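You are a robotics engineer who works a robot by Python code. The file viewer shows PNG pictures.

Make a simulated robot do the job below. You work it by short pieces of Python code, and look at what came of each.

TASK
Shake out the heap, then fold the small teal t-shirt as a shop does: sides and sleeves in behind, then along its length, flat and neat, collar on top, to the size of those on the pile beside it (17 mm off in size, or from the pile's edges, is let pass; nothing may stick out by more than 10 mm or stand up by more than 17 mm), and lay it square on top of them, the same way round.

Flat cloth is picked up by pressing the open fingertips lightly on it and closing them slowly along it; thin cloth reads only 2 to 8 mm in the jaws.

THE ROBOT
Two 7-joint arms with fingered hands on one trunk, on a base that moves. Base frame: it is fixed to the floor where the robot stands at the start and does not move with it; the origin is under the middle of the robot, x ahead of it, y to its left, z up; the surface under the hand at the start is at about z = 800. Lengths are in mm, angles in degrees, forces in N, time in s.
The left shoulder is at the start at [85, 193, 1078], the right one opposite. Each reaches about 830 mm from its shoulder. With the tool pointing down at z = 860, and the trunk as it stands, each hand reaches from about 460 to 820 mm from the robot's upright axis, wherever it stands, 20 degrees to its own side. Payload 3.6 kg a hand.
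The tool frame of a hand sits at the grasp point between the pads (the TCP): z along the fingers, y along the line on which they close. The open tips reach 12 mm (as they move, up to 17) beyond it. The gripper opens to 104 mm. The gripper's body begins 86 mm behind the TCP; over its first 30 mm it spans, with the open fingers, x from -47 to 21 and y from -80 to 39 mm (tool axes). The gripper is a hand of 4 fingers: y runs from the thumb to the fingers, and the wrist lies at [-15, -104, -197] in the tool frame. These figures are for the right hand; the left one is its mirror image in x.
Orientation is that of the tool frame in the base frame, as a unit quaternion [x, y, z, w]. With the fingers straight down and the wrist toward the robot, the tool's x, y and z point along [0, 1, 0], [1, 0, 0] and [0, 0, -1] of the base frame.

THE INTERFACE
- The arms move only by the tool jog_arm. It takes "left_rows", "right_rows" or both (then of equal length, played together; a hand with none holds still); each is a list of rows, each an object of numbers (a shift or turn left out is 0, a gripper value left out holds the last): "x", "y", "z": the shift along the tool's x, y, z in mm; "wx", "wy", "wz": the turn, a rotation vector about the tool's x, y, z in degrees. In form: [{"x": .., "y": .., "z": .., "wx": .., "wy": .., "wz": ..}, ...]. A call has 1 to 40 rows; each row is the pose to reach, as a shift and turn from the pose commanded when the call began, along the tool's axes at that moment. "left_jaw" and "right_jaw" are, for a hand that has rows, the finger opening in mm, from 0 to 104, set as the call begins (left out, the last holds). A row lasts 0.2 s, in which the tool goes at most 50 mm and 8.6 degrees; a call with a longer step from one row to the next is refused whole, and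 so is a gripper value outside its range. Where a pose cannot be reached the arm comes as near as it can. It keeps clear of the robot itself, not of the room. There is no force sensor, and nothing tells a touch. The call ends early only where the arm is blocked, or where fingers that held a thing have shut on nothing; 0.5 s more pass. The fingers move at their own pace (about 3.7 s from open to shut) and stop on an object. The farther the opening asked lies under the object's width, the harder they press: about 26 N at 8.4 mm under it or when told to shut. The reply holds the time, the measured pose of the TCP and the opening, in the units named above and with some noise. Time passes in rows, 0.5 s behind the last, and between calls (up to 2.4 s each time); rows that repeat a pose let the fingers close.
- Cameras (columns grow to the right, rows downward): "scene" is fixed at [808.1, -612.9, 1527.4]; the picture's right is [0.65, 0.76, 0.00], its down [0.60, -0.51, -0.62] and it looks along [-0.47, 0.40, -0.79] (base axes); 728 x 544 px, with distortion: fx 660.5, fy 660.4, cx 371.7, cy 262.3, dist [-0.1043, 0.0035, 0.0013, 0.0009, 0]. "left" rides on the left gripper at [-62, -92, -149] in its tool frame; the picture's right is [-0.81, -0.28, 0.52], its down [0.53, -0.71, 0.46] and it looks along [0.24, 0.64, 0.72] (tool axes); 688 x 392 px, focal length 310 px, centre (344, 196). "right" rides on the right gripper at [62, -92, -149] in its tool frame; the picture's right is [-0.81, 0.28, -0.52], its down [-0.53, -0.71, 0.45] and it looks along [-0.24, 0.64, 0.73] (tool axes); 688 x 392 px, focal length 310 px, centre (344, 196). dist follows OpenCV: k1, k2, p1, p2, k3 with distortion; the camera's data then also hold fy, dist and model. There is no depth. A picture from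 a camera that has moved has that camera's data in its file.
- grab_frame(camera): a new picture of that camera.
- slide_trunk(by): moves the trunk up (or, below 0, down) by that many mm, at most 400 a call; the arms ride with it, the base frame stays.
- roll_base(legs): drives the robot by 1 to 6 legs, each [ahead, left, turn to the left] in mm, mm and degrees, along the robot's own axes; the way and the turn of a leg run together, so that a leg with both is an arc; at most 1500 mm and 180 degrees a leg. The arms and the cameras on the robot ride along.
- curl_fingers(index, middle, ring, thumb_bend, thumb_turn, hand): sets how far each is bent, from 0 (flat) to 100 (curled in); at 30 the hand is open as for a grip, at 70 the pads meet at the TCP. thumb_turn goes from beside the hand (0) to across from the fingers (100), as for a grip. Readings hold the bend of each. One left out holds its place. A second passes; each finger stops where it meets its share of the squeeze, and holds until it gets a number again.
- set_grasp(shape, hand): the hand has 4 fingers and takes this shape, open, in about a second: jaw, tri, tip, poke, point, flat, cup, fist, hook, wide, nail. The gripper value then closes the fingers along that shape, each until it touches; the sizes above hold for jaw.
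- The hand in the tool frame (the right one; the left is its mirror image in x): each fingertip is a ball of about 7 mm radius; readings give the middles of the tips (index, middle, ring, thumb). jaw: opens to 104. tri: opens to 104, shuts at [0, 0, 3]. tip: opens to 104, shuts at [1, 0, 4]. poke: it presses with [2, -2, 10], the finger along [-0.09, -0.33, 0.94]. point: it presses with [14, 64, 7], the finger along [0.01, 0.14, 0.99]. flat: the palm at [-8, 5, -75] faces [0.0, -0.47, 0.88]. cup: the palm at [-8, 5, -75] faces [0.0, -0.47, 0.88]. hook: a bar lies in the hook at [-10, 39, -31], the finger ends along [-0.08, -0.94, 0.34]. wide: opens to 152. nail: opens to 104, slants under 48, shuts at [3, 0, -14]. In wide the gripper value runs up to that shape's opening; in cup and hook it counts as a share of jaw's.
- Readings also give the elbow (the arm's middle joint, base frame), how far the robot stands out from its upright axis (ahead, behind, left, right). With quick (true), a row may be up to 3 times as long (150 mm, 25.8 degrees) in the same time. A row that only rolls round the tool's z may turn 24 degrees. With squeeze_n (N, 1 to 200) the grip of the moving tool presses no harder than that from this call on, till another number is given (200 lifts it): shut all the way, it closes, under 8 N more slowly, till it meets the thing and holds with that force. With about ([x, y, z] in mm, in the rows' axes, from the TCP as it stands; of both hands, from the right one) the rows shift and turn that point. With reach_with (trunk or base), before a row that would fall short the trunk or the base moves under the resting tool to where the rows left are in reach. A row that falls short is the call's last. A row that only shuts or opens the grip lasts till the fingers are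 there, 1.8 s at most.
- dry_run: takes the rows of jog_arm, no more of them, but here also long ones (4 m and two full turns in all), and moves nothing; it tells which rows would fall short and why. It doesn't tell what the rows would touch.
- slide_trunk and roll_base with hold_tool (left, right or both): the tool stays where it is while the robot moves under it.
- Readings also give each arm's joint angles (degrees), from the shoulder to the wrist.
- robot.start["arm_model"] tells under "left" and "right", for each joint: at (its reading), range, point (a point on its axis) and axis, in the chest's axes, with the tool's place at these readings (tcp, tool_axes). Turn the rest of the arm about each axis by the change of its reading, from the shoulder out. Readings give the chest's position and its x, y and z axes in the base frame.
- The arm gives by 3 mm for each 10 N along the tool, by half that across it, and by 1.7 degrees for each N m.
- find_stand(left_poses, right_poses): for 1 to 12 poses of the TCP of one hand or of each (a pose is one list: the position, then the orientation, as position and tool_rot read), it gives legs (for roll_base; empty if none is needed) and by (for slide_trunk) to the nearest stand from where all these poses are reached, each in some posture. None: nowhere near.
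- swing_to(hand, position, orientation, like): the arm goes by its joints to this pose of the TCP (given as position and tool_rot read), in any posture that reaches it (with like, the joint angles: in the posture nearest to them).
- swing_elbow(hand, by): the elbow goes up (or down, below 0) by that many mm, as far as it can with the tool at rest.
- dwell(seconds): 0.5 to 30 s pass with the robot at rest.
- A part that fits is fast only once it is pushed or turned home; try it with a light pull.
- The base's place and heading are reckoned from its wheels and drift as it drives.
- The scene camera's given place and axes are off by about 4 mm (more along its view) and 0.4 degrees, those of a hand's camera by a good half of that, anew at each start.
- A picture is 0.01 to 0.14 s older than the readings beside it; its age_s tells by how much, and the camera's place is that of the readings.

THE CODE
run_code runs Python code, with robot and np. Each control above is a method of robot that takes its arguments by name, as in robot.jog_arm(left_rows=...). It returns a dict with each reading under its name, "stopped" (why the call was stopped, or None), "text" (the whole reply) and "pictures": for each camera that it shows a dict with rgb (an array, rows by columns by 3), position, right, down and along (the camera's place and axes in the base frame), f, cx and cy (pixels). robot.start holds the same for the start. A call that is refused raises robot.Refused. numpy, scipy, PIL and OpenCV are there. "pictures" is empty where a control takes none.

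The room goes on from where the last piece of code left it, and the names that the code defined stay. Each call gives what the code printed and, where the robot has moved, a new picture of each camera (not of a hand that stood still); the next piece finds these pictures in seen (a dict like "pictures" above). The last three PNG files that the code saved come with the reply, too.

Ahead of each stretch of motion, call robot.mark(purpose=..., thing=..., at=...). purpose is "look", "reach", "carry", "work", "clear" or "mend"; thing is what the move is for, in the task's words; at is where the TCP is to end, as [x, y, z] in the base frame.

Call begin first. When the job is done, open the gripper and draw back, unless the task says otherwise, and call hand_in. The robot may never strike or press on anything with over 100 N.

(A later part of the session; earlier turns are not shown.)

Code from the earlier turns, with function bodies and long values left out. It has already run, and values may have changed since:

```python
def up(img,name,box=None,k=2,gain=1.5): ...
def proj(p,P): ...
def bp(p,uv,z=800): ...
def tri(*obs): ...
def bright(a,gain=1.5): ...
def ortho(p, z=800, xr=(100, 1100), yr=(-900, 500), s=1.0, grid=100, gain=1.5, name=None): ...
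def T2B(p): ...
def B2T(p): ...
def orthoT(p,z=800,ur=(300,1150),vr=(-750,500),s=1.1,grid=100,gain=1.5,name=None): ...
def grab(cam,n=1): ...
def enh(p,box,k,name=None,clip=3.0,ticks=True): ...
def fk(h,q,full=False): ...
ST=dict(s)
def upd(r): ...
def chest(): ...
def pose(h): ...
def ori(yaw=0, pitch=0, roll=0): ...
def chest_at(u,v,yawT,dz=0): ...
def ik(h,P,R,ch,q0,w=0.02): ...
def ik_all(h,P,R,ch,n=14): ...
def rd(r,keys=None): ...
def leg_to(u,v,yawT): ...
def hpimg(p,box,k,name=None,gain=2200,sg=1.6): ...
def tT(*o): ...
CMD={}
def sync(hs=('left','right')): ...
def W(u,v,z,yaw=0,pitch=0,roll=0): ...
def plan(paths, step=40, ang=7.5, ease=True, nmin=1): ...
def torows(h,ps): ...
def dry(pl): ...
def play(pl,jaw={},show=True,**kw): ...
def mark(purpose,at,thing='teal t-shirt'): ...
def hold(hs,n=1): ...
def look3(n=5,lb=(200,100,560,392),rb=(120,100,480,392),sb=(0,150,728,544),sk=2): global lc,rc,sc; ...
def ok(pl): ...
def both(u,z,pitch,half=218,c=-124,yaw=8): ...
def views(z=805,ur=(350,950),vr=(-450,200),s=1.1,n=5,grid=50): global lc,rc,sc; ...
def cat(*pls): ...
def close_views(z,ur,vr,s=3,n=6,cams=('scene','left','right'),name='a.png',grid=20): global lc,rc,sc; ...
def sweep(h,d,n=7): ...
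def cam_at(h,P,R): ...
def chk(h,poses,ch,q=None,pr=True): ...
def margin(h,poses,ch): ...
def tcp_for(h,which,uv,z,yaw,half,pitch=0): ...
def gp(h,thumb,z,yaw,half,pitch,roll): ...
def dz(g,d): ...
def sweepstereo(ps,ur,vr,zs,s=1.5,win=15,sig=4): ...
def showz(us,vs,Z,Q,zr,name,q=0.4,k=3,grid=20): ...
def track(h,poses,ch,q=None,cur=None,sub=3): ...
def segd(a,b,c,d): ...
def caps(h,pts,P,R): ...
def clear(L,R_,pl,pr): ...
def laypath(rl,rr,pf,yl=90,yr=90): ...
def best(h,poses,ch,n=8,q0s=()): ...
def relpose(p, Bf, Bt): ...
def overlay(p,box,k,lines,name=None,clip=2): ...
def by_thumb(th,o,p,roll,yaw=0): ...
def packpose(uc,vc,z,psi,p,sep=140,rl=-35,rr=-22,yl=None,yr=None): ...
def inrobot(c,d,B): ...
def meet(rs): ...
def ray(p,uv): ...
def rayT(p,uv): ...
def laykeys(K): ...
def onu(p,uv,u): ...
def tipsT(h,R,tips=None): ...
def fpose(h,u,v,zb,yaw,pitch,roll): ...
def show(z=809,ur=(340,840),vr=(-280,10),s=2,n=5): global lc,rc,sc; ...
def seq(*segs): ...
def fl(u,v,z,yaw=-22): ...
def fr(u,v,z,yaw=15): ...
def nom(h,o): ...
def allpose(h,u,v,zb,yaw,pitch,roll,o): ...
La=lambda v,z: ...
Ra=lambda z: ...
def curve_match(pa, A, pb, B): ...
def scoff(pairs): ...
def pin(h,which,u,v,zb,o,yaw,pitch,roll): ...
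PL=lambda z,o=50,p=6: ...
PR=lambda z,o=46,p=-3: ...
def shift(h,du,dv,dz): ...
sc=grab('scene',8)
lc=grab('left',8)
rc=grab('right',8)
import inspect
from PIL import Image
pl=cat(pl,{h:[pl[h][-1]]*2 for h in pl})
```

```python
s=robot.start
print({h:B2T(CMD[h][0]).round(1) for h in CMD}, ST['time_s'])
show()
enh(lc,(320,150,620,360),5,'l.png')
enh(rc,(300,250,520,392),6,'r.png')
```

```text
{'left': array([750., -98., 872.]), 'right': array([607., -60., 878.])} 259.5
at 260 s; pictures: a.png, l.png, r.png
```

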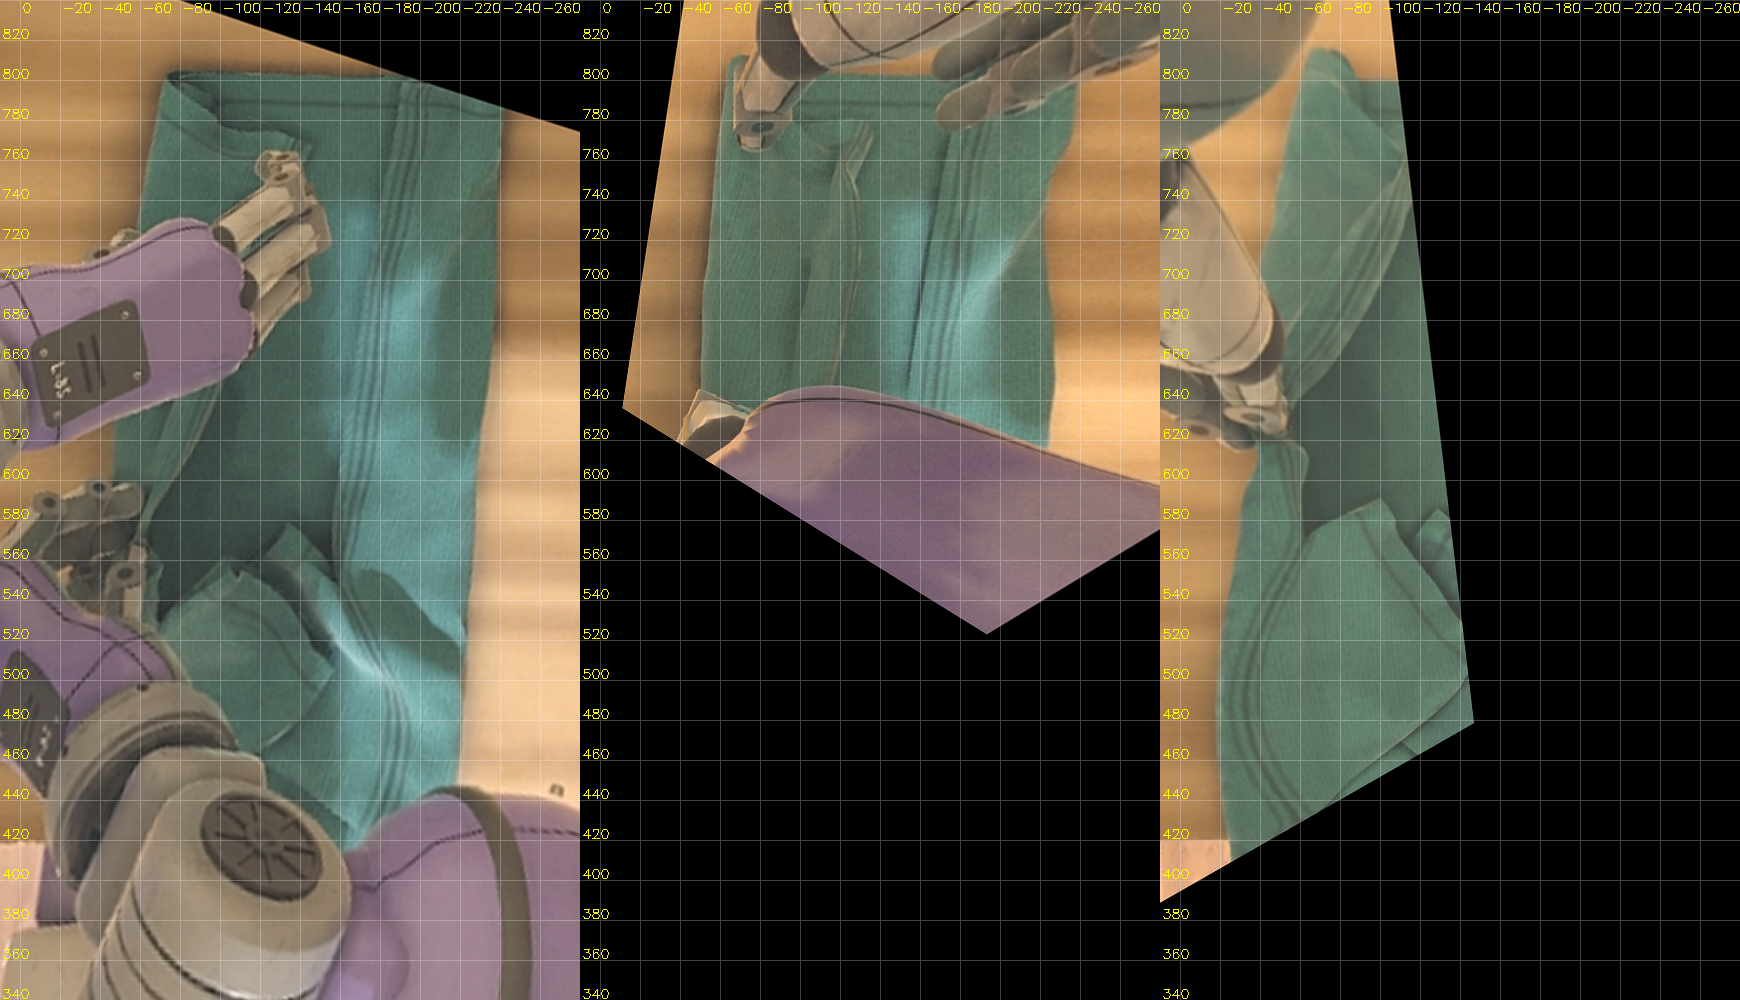

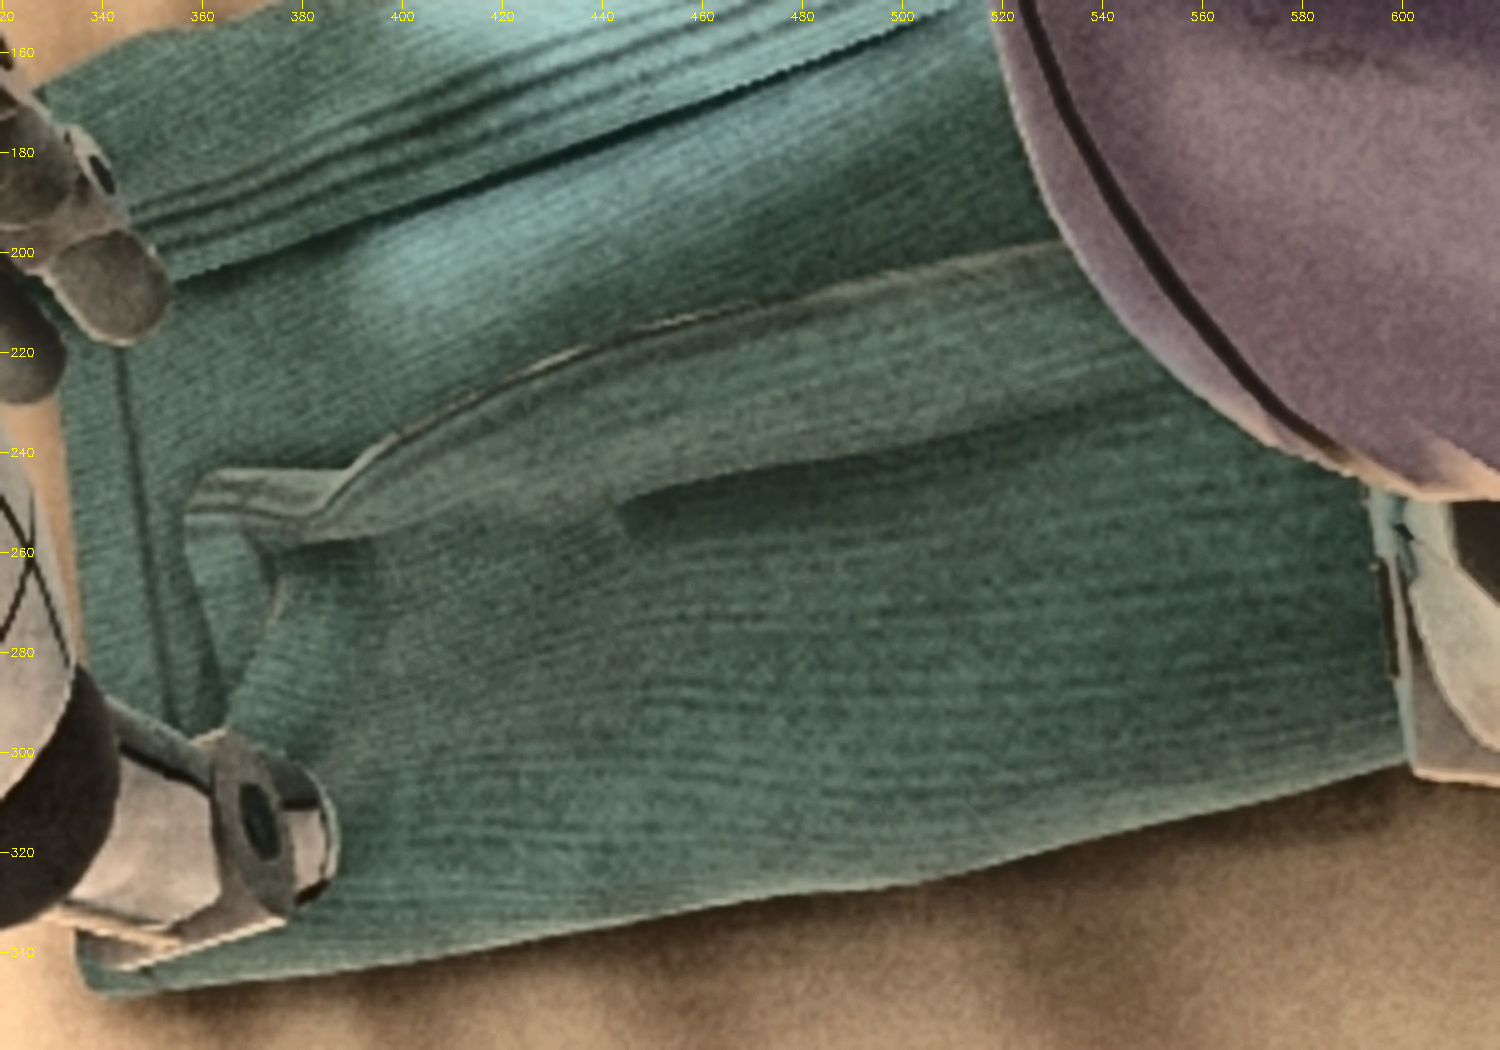

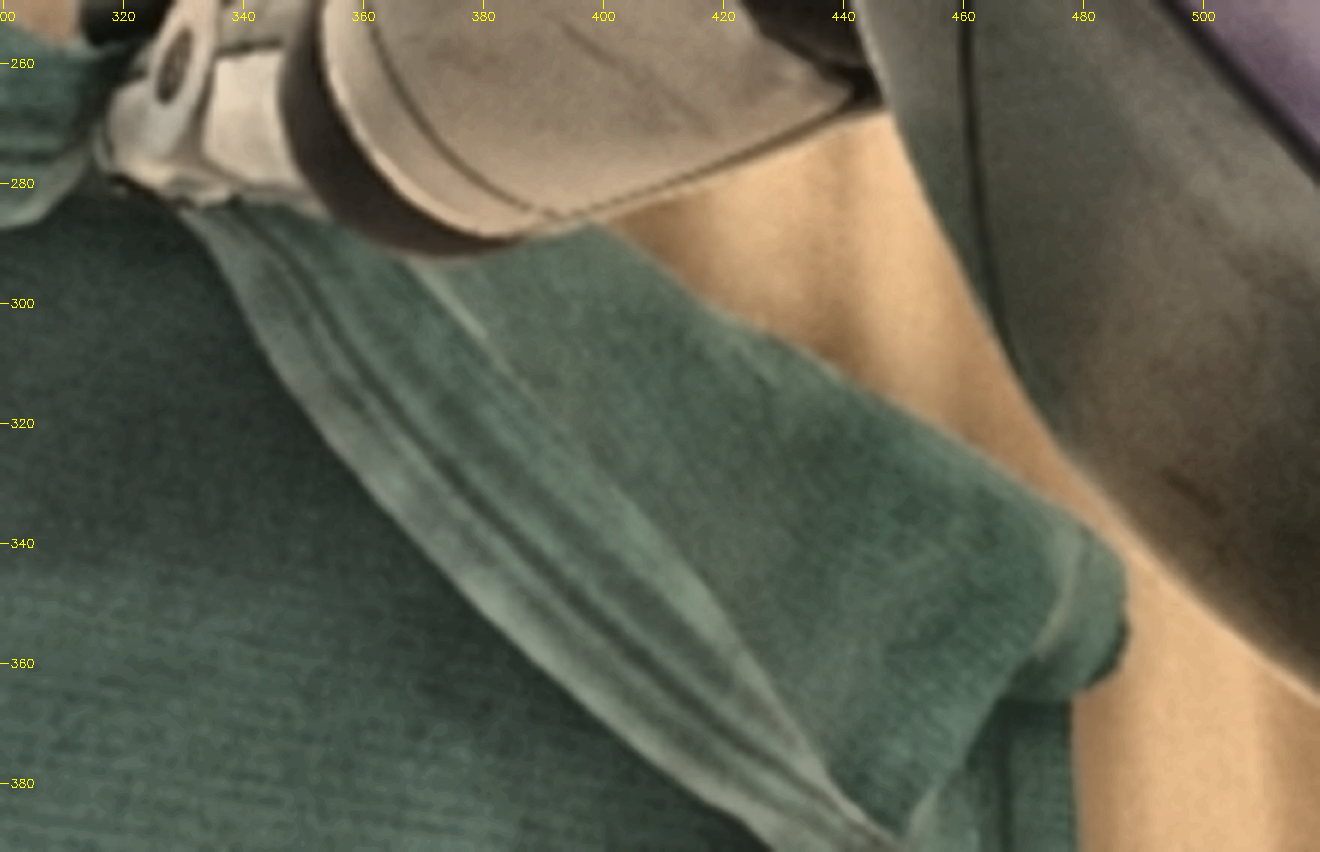

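```python
A=[(389,243),(400,235),(420,226),(445,216),(470,210),(500,204),(530,198)]
B=[(330,286),(336,294),(345,311),(360,329),(380,351),(400,369),(415,382),(428,391),(440,399)]
curve_match(lc,A,rc,B)
print('corner', tT((lc,(361,245)),(sc,(409,498))))
print('fold end', tT((lc,(337,347)),(sc,(483,508))), tT((rc,(487,350)),(sc,(483,508))))
print('fold line')
curve_match(lc,[(360,346),(400,340),(440,334),(480,328),(520,321),(560,311)],rc,[(399,287),(420,302),(440,313),(460,325),(480,337)])
```

```text
[ 743.5 -121.   818.5] [1.7 1.7]
   [ 731.  -119.8  827.5] [0.1 0.1]
   [ 713.4 -116.3  834.1] [0. 0.]
   [ 694.6 -112.1  840.6] [0.1 0.1]
   [ 679.3 -106.9  844.2] [0.1 0.1]
   [ 663.9 -101.2  847.7] [0.1 0.1]
   [650.6 -96.  851.9] [0.1 0.1]
corner (array([ 770.5, -141.2,  809.2]), array([6.3, 6.3]))
fold end (array([805.5, -69.7, 813.2]), array([5.3, 5.3])) (array([804.3, -75.1, 817.4]), array([0.6, 0.6]))
fold line
   [787.2 -61.  814.3] [0.1 0.1]
   [753.2 -56.8 819.7] [0. 0.]
   [725.4 -53.4 823.7] [0.2 0.2]
   [701.5 -50.1 827.9] [0.2 0.2]
   [681.7 -48.7 836.7] [1.9 1.9]
   [666.7 -50.4 851.8] [7. 7.]
at 260 s; pictures: none, as the robot has not moved
```

```python
for (u,yaw,p) in [(724,-90,-12),(724,-88,-6),(728,-88,-10),(728,-85,-3),(732,-88,-8),(720,-90,0)]:
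    g=pin('left','index',u-6,-134,809.5,46,yaw,p,6)
    t=tipsT('left',g[1],nom('left',46))+B2T(g[0])
    cam=B2T(g[0]+g[1].apply([-62,-92,-149]))
    camR=CMD['right'][1].inv().apply(T2B(cam)-CMD['right'][0])
    print(u,yaw,p,B2T(g[0]).round(1),'tips',t.round(0).tolist(),'cam in right tool',camR.round(0))
    ok(plan({'left':[g],'right':[CMD['right']]},step=14))
print('now cam in right tool',CMD['right'][1].inv().apply(CMD['left'][0]+CMD['left'][1].apply([-62,-92,-149])-CMD['right'][0]).round(0))
a=W(739,-79,851,-76,11,6); b=W(607,-61,850,78,-6,0)
print('before',b[1].inv().apply(a[0]+a[1].apply([-62,-92,-149])-b[0]).round(0))
```

```text
724 -90 -12 [ 723.5 -105.5  828. ] tips [[718.0, -134.0, 817.0], [735.0, -134.0, 819.0], [751.0, -136.0, 824.0], [724.0, -75.0, 832.0]] cam in right tool [ -35.   15. -109.]
dry 5 rows: every row is in reach
724 -88 -6 [ 722.5 -104.3  824.9] tips [[718.0, -134.0, 817.0], [735.0, -134.0, 819.0], [751.0, -134.0, 824.0], [722.0, -74.0, 825.0]] cam in right tool [ -29.   30. -100.]
dry 6 rows: every row is in reach
728 -88 -10 [ 726.5 -104.9  827. ] tips [[722.0, -134.0, 817.0], [739.0, -134.0, 819.0], [755.0, -134.0, 824.0], [726.0, -74.0, 830.0]] cam in right tool [ -35.   19. -106.]
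dry 5 rows: every row is in reach
728 -85 -3 [ 724.9 -103.7  823.4] tips [[722.0, -134.0, 817.0], [739.0, -133.0, 819.0], [755.0, -132.0, 824.0], [723.0, -73.0, 822.0]] cam in right tool [-26.  33. -94.]
dry 6 rows: every row is in reach
732 -88 -8 [ 730.5 -104.6  826. ] tips [[726.0, -134.0, 817.0], [743.0, -134.0, 819.0], [759.0, -134.0, 824.0], [730.0, -74.0, 827.0]] cam in right tool [ -38.   26. -103.]
dry 5 rows: every row is in reach
720 -90 0 [ 719.5 -103.8  821.8] tips [[714.0, -134.0, 817.0], [731.0, -134.0, 819.0], [747.0, -134.0, 824.0], [720.0, -73.0, 819.0]] cam in right tool [-25.  48. -89.]
dry 6 rows: every row is in reach
now cam in right tool [ -42.   39. -139.]
before [ -12.   68. -130.]
at 260 s; pictures: scene
```

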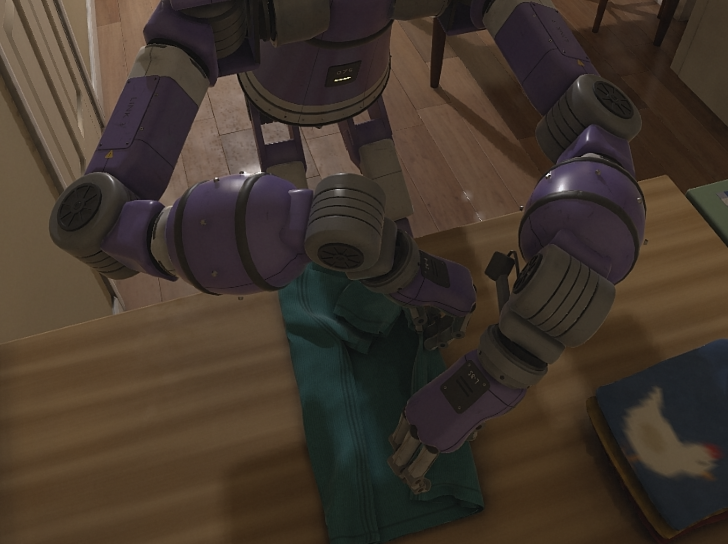

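```python
def camgap(L,Rr):
    c=Rr[1].inv().apply(L[0]+L[1].apply([-62,-92,-149])-Rr[0])
    lo=np.array([-47,-95,-160]); hi=np.array([24,45,-60])
    d=np.linalg.norm(np.maximum(0,np.maximum(lo-c,c-hi)))
    c2=L[1].inv().apply(Rr[0]+Rr[1].apply([62,-92,-149])-L[0])
    return c.round(0),round(d),c2.round(0)
for (u,yaw,p,r) in [(724,-90,-6,-14),(724,-90,-4,-18),(728,-90,-6,-14),(728,-92,-6,-12)]:
    g=pin('left','index',u-6,-134,811.5,46,yaw,p,r)
    t=tipsT('left',g[1],nom('left',46))+B2T(g[0])
    print(u,yaw,p,r,B2T(g[0]).round(1),'tips',t.round(0).tolist(),camgap(g,CMD['right']))
    ok(plan({'left':[g],'right':[CMD['right']]},step=14))
```

```text
724 -90 -6 -14 [ 724.8 -104.2  824.8] tips [[718.0, -134.0, 819.0], [734.0, -134.0, 815.0], [751.0, -134.0, 815.0], [724.0, -74.0, 825.0]] (array([ -85.,   41., -118.]), 38, array([-240.,    1., -156.]))
dry 5 rows: left hand would fall short: row 3, 4, 5 (row 3: the arm is stretched; short by 3.0 mm and 1.0 degrees; the last pose is in reach with the trunk moved by -150.0 mm; with reach_with the robot looks for a place from which the rows are in reach)
left fingertips at the last pose, as now bent (base frame): [[611.0, -402.0, 819.0], [627.0, -408.0, 815.0], [643.0, -414.0, 814.0], [644.0, -339.0, 826.0]]
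right fingertips at the last pose, as now bent (base frame): [[533.0, -279.0, 874.0], [546.0, -289.0, 873.0], [560.0, -302.0, 878.0], [535.0, -291.0, 875.0]]
724 -90 -4 -18 [ 725.  -104.   823.2] tips [[718.0, -134.0, 819.0], [734.0, -134.0, 814.0], [751.0, -134.0, 812.0], [724.0, -73.0, 823.0]] (array([ -95.,   50., -116.]), 48, array([-251.,    8., -140.]))
dry 6 rows: left hand would fall short: row 4, 5, 6 (row 4: the arm is stretched; short by 10.0 mm and 5.0 degrees; no clear posture reaches the last pose from here; it does with the base 100.0 mm ahead and 0.0 to the left; it does with the tool turned by [-11.0, -28.0, -2.0] degrees about the base axes; with reach_with the robot looks for a place from which the rows are in reach)
left fingertips at the last pose, as now bent (base frame): [[611.0, -402.0, 819.0], [626.0, -408.0, 814.0], [643.0, -414.0, 812.0], [644.0, -339.0, 823.0]]
right fingertips at the last pose, as now bent (base frame): [[533.0, -279.0, 874.0], [546.0, -289.0, 873.0], [560.0, -302.0, 878.0], [535.0, -291.0, 875.0]]
728 -90 -6 -14 [ 728.8 -104.2  824.8] tips [[722.0, -134.0, 819.0], [738.0, -134.0, 815.0], [755.0, -134.0, 815.0], [728.0, -74.0, 825.0]] (array([ -89.,   42., -118.]), 42, array([-244.,    1., -155.]))
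dry 5 rows: left hand would fall short: row 3, 4, 5 (row 3: the arm is stretched; short by 5.0 mm and 2.0 degrees; the last pose is in reach with the trunk moved by -200.0 mm; with reach_with the robot looks for a place from which the rows are in reach)
left fingertips at the last pose, as now bent (base frame): [[615.0, -403.0, 819.0], [630.0, -409.0, 815.0], [647.0, -416.0, 814.0], [648.0, -340.0, 826.0]]
right fingertips at the last pose, as now bent (base frame): [[533.0, -279.0, 874.0], [546.0, -289.0, 873.0], [560.0, -302.0, 878.0], [535.0, -291.0, 875.0]]
728 -92 -6 -12 [ 729.8 -104.5  825. ] tips [[722.0, -134.0, 819.0], [739.0, -134.0, 815.0], [756.0, -135.0, 816.0], [730.0, -74.0, 825.0]] (array([ -87.,   43., -118.]), 40, array([-239.,    7., -164.]))
dry 5 rows: left hand would fall short: row 3, 4, 5 (row 3: the arm is stretched; short by 4.0 mm and 2.0 degrees; the last pose is in reach with the trunk moved by -200.0 mm; with reach_with the robot looks for a place from which the rows are in reach)
left fingertips at the last pose, as now bent (base frame): [[615.0, -403.0, 819.0], [630.0, -410.0, 815.0], [646.0, -417.0, 816.0], [649.0, -341.0, 826.0]]
right fingertips at the last pose, as now bent (base frame): [[533.0, -279.0, 874.0], [546.0, -289.0, 873.0], [560.0, -302.0, 878.0], [535.0, -291.0, 875.0]]
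at 260 s; pictures: scene
```

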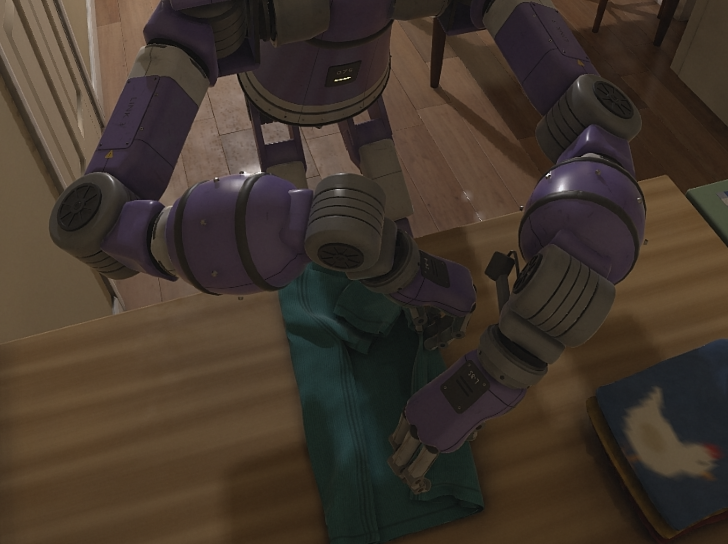

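```python
for (u,yaw,p,r,rp,rr) in [(724,-88,-5,-4,14,-10),(724,-88,-5,-2,18,-12),(722,-88,-4,-4,18,-8)]:
    g=pin('left','index',u-6,-134,810.0,46,yaw,p,r)
    Rr=W(607,-64,877,78,rp,rr)
    t=tipsT('left',g[1],nom('left',46))+B2T(g[0])
    print(u,yaw,p,r,B2T(g[0]).round(1),'tips',t.round(0).tolist(),camgap(g,Rr))
    pl=plan({'left':[g],'right':[Rr]},step=12,ang=5)
    ok(pl)
    print([camgap(a,b)[1] for a,b in zip(pl['left'],pl['right'])])
```

```text
724 -88 -5 -4 [ 723.2 -104.   823.9] tips [[718.0, -134.0, 818.0], [735.0, -133.0, 816.0], [752.0, -133.0, 819.0], [722.0, -73.0, 824.0]] (array([-68.,  73., -82.]), 35, array([-240.,   39., -150.]))
dry 6 rows: every row is in reach
[0, 9, 19, 27, 33, 35]
724 -88 -5 -2 [ 723.1 -104.1  824.1] tips [[718.0, -134.0, 818.0], [735.0, -133.0, 817.0], [752.0, -133.0, 820.0], [722.0, -73.0, 824.0]] (array([-65.,  78., -74.]), 37, array([-240.,   45., -147.]))
dry 7 rows: every row is in reach
[0, 9, 17, 25, 31, 36, 37]
722 -88 -4 -4 [ 721.2 -103.9  823.4] tips [[716.0, -134.0, 818.0], [733.0, -133.0, 816.0], [750.0, -133.0, 819.0], [720.0, -73.0, 823.0]] (array([-62.,  81., -77.]), 39, array([-235.,   52., -145.]))
dry 6 rows: every row is in reach
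[1, 12, 22, 30, 37, 39]
at 260 s; pictures: scene
```

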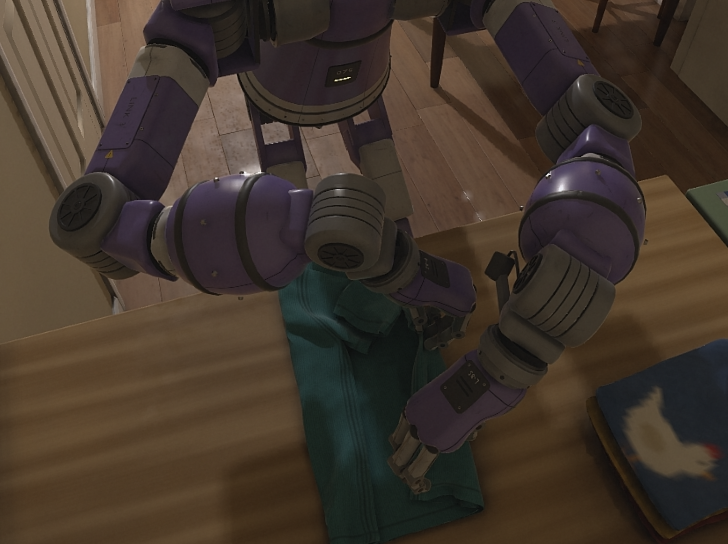

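```python
g=pin('left','index',717,-135,810.3,46,-88,-5,-3)
gp=B2T(g[0])
mark('mend',g[0])
pl=plan({'left':[W(740,-104,868,-84,-2,1),W(gp[0]+3,gp[1]-2,848,-88,-5,-3),g],'right':[W(607,-62,878,78,8,-6),W(607,-64,878,78,16,-11),W(607,-64,877,78,17,-11)]},step=14,ang=6)
print([camgap(a,b)[1] for a,b in zip(pl['left'],pl['right'])])
if ok(pl):
    play(pl,{'left':46})
    show()
    enh(lc,(280,150,620,380),4,'l.png')
    enh(sc,(370,300,530,540),4,'s.png')
```

```text
[2, 18, 32, 39, 41, 37, 36]
dry 7 rows: every row is in reach
t 261.3 stopped None
left T [ 722.1 -105.5  824.4] ypr [-87.8  -4.9  -2.8] open 46.2 q [115.  -4. -80.  35. 104. -72. -55.] elb [ 494.  129. 1039.]
right T [606.9 -62.8 877.3] ypr [ 78.1  17.  -11.1] open 0.0 q [ 87.  51. -54. 119.  81. -51. -22.] elb [ 388. -439.  965.]
base T [106.7 -26. ] 1.8 chest [ 175.  -26. 1091.] [0.7791, -0.2906, -0.5555]
NOTE ["left joints allow a turn about the tool's z of: [0.0, -60.0]", "right joints allow a turn about the tool's z of: [100.0, -180.0]"]
at 262 s; pictures: scene, right, left, a.png, l.png, s.png
```

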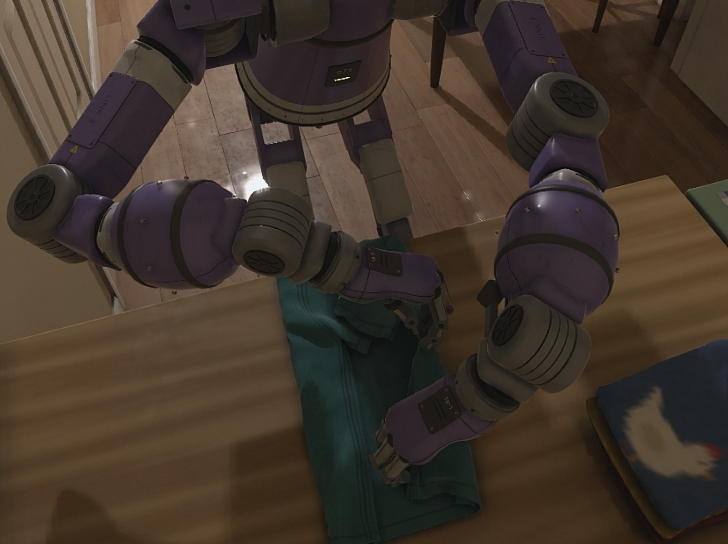

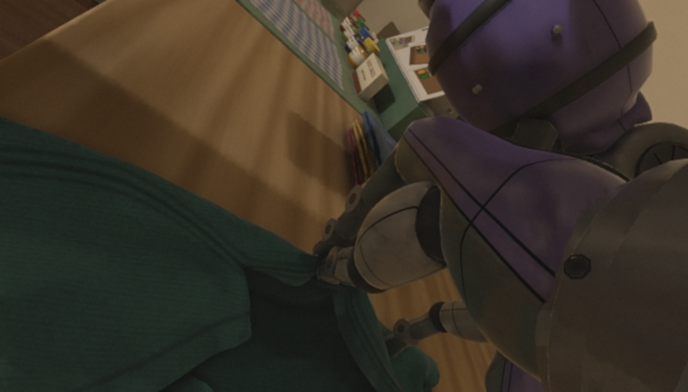

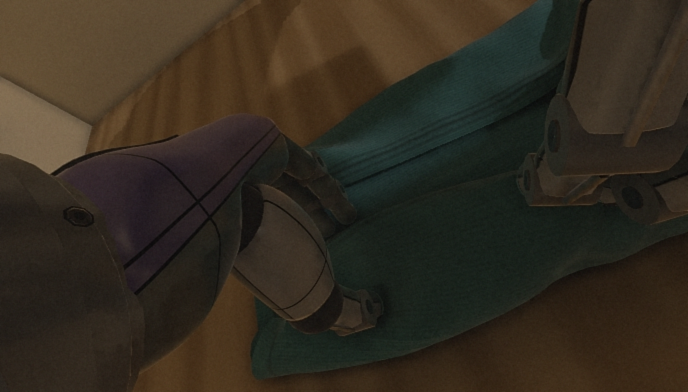

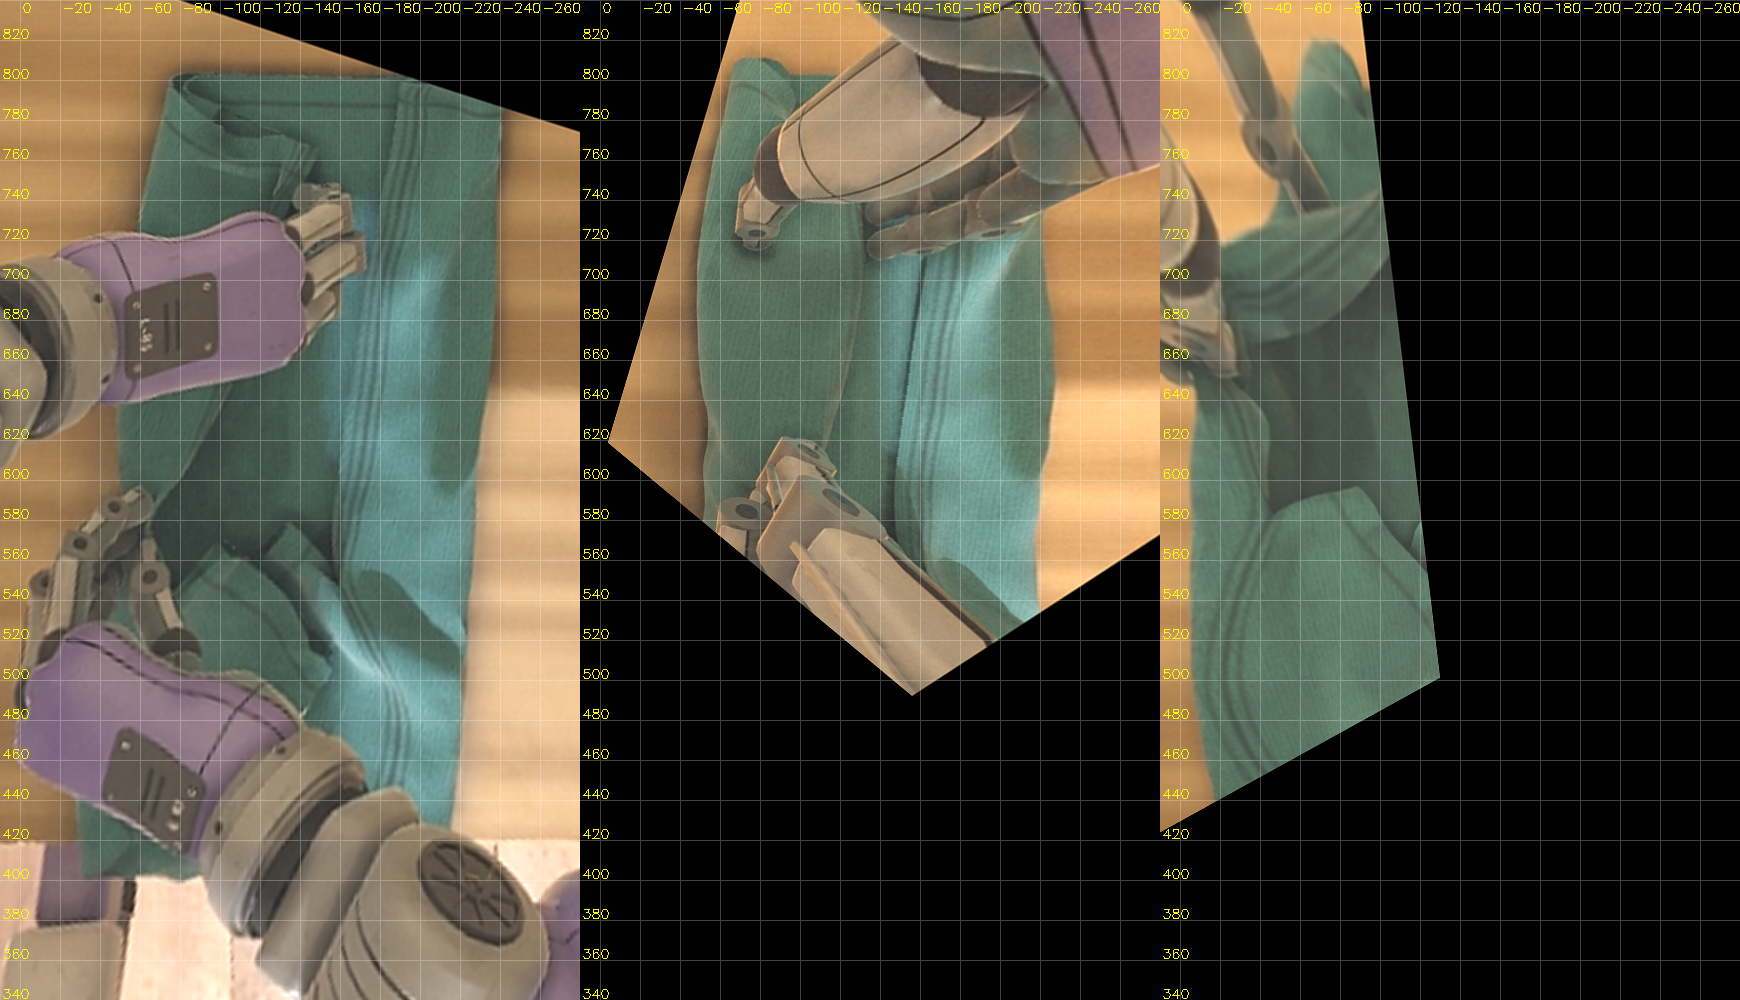

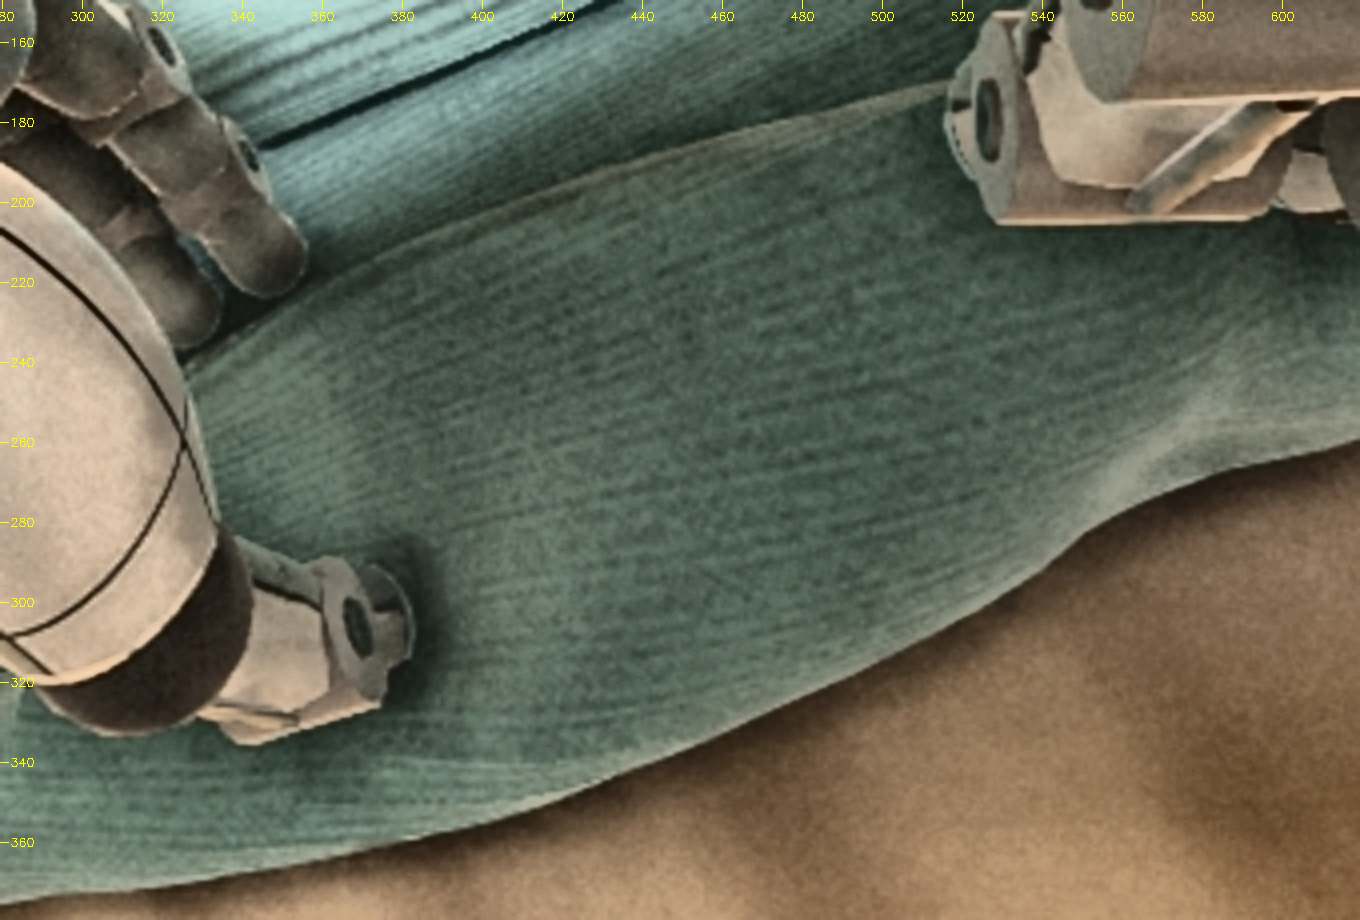

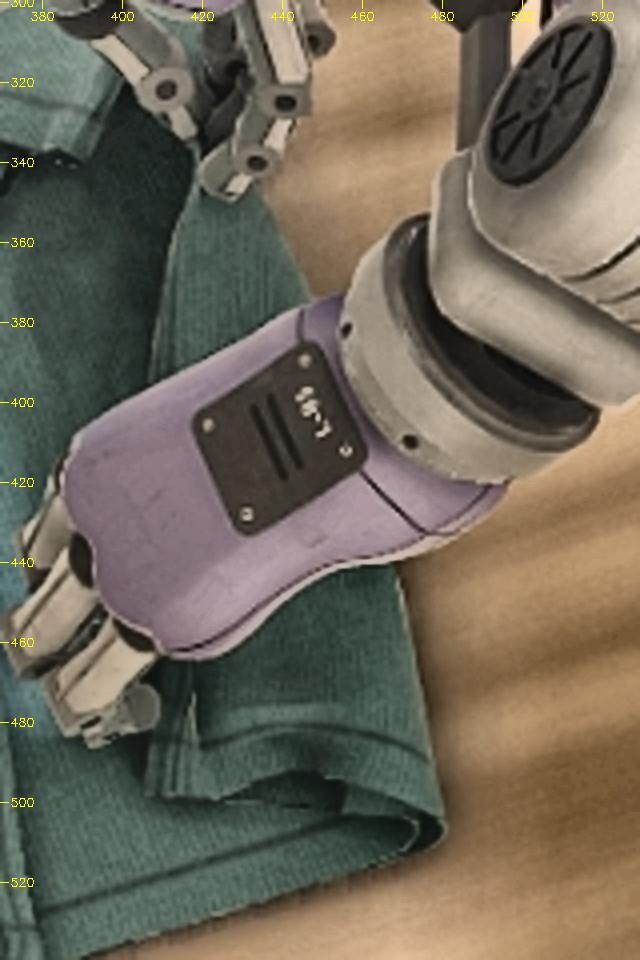

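```python
mark('mend',shift('left',0,4,22)[0])
rows=[shift('left',0,4*min(1,(i+1)/5),-2.0*min(1,(i+1)/4)) for i in range(8)]
pl={'left':rows}
if ok(pl):
    play(pl,{'left':0})
    print(ST['left_fingertips'])
    show()
    enh(lc,(280,150,620,380),4,'l.png')
    enh(rc,(280,230,520,392),5,'r.png')
```

```text
dry 8 rows: every row is in reach
t 263.9 stopped None
left T [ 722.5 -101.1  822.2] ypr [-87.8  -4.9  -2.8] open 0.0 q [115.  -3. -79.  36. 104. -72. -55.] elb [ 494.  133. 1038.]
right T [606.9 -62.6 877.4] ypr [ 78.1  17.  -11.1] open 0.0 q [ 87.  51. -54. 119.  81. -51. -22.] elb [ 388. -439.  965.]
base T [106.7 -26. ] 1.8 chest [ 175.  -26. 1091.] [0.7791, -0.2907, -0.5555]
NOTE ["left joints allow a turn about the tool's z of: [0.0, -60.0]"]
[[-7.0, 3.4, 3.9], [10.7, 3.5, 4.5], [27.6, 0.7, 0.2], [-0.4, -11.7, 4.1]]
at 264 s; pictures: scene, left, a.png, l.png, r.png
```

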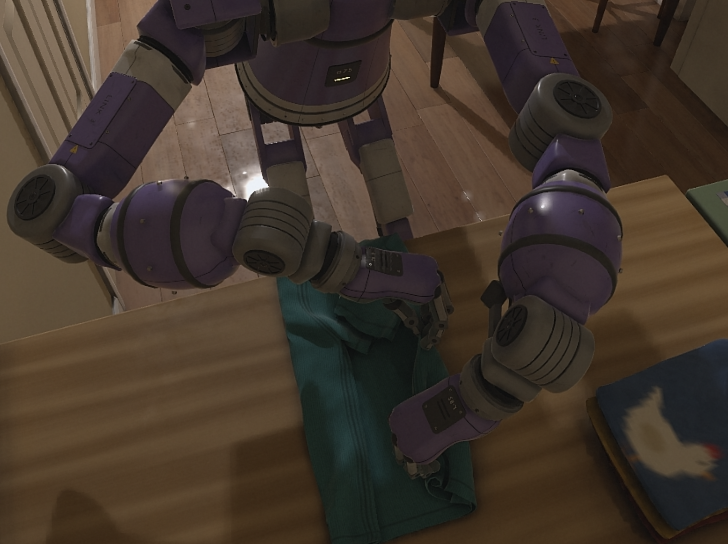

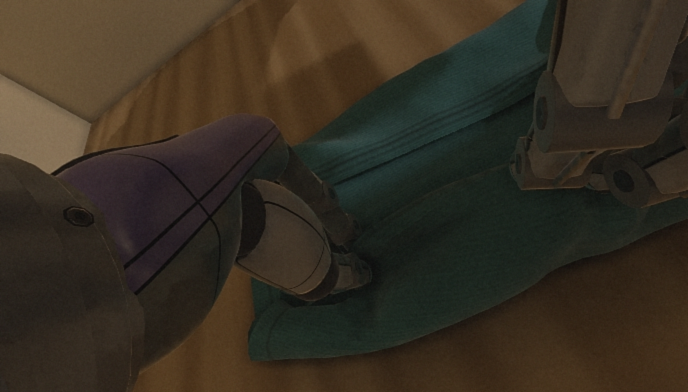

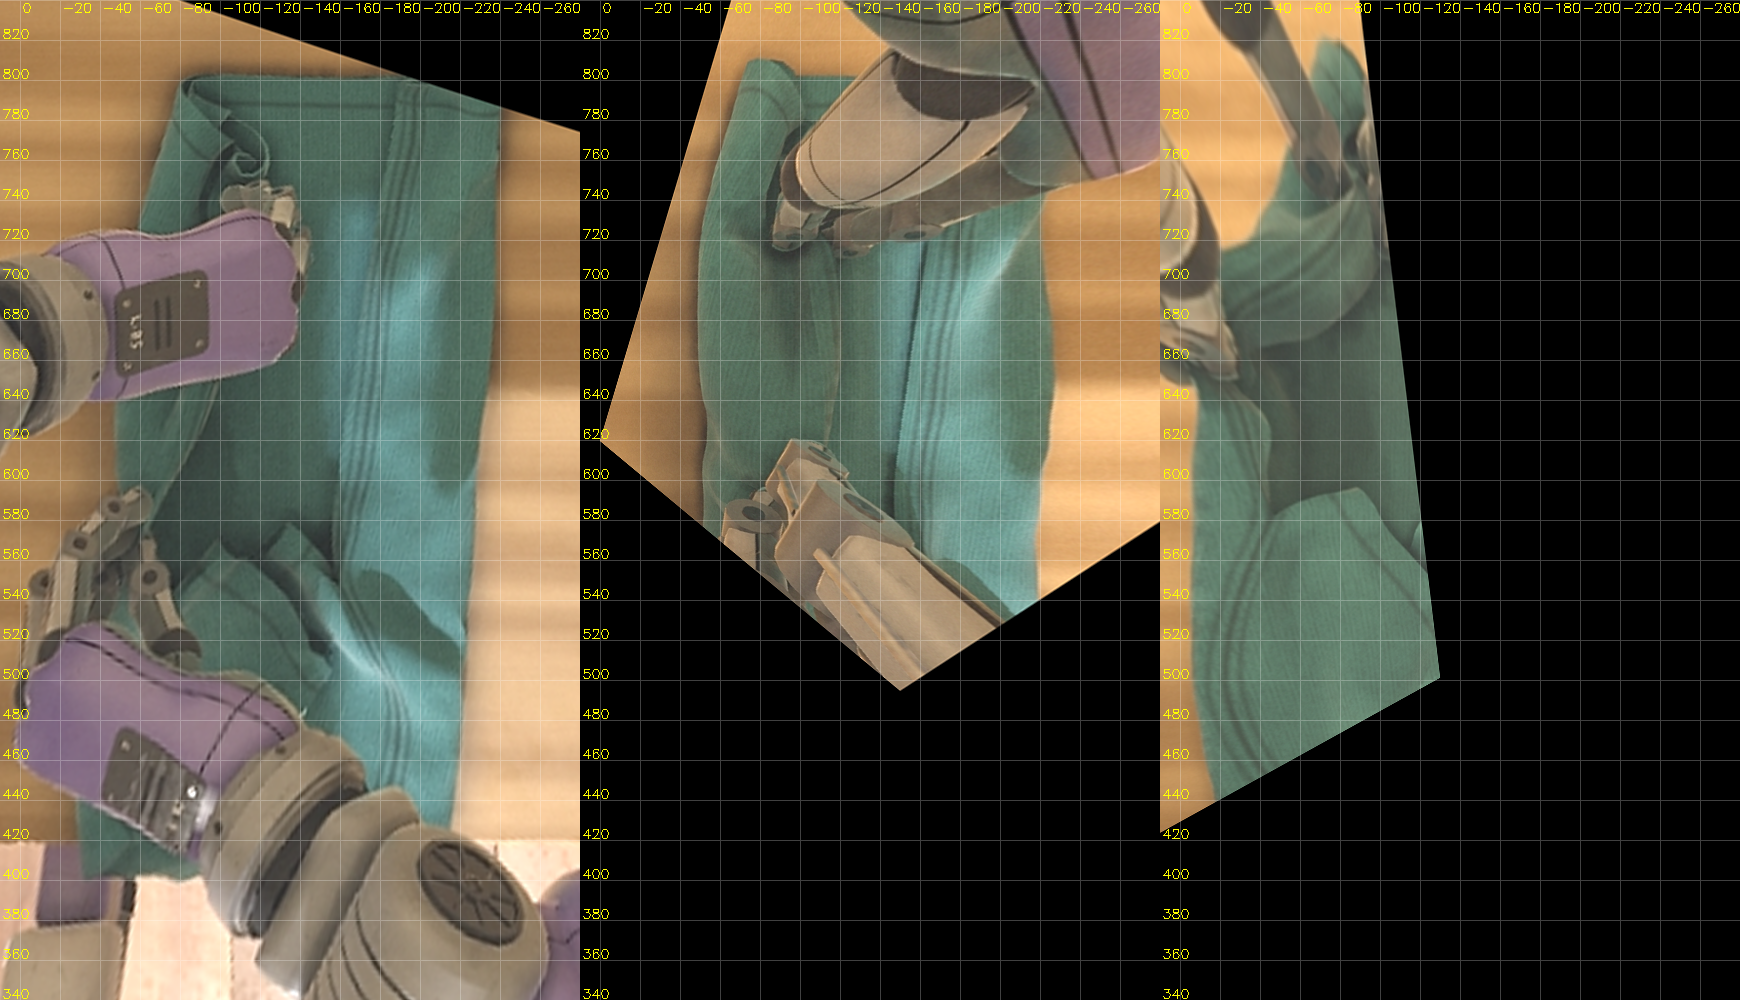

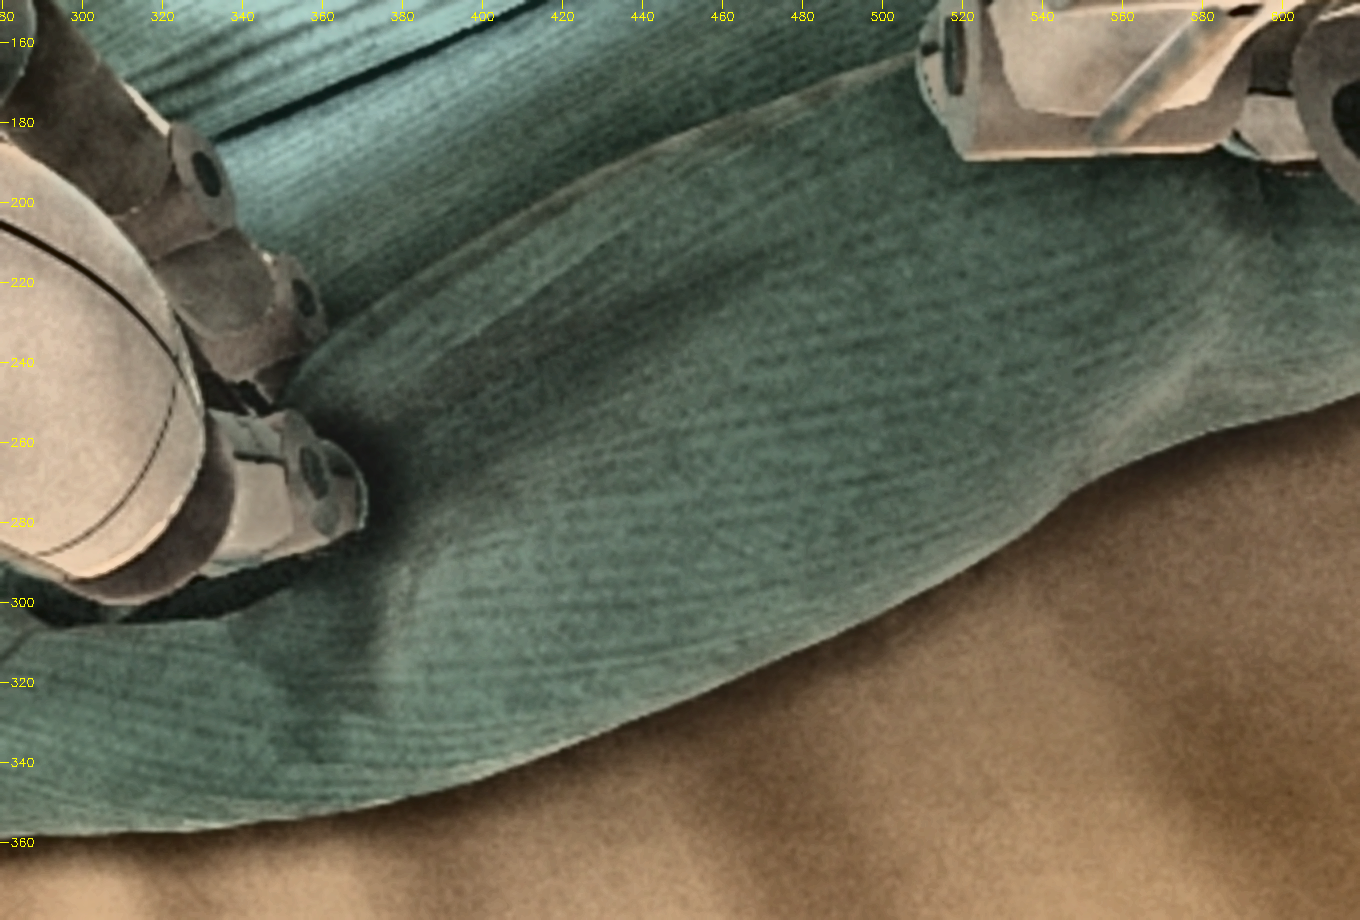

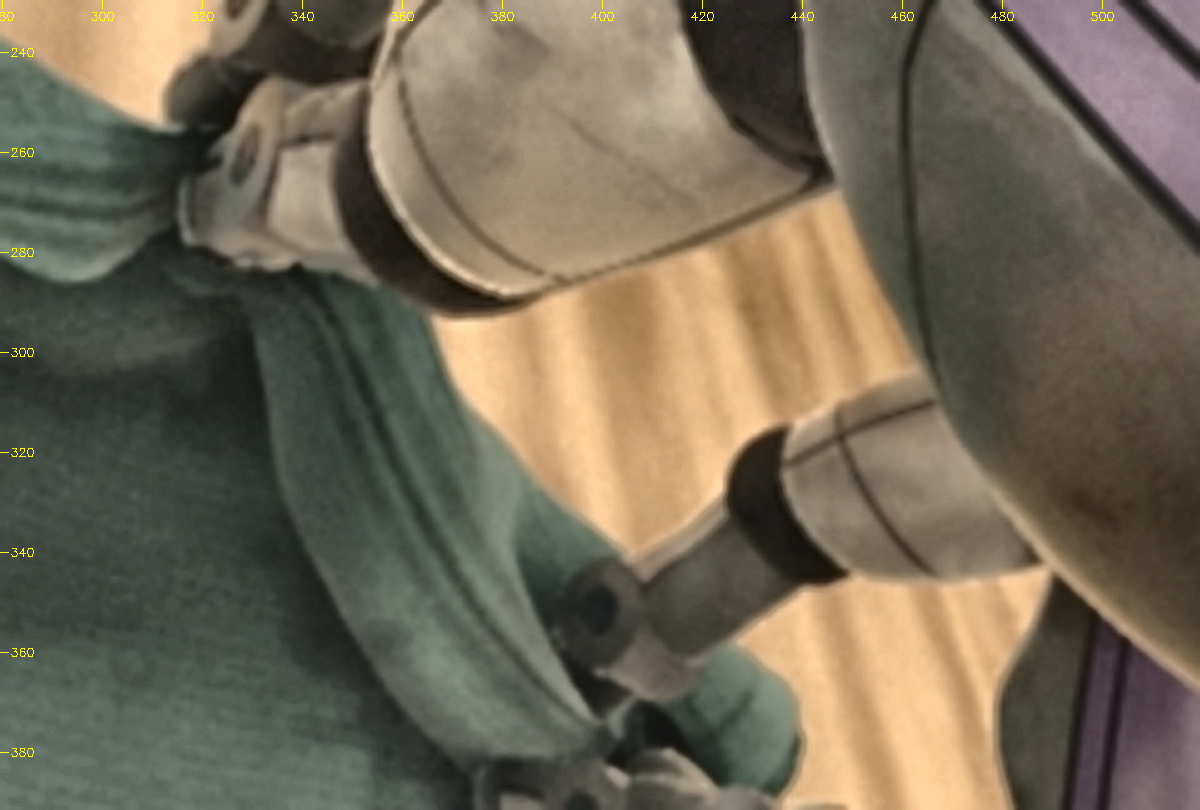

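```python
L=[W(732,-104,843,-84,-3,1),W(742,-118,845,-80,-2,5),W(745,-127,832,-78,-2,7)]
Rr=[W(607,-80,872,78,20,-9),W(607,-101,854,78,24,-6),W(607,-112,833,78,26,-4)]
pl=plan({'left':L,'right':Rr},step=9,ang=5)
print([camgap(a,b)[1] for a,b in zip(pl['left'],pl['right'])])
ch=chest_at((106.7,-26,1.8)) if False else None
mark('mend',Rr[-1][0])
if ok(pl):
    play(pl)
    show()
    enh(lc,(240,100,688,392),3,'l.png')
    enh(rc,(0,100,520,392),3,'r.png')
```

```text
[41, 47, 54, 60, 64, 67, 70, 72, 72, 72]
dry 10 rows: every row is in reach
t 266.4 stopped None
left T [ 745.3 -127.   832. ] ypr [-78.1  -2.    7.1] open 0.0 q [115.   1. -82.  50.  93. -58. -39.] elb [ 496.  154. 1037.]
right T [ 606.8 -111.   833.7] ypr [77.9 26.1 -4. ] open 0.0 q [ 72.  57. -46. 109. 107. -45. -51.] elb [ 340. -463.  945.]
base T [106.7 -26. ] 1.8 chest [ 175.  -26. 1091.] [0.779, -0.2907, -0.5555]
NOTE ["left joints allow a turn about the tool's z of: [10.0, -120.0]", "right joints allow a turn about the tool's z of: [20.0, -160.0]"]
at 267 s; pictures: scene, right, left, a.png, l.png, r.png
```

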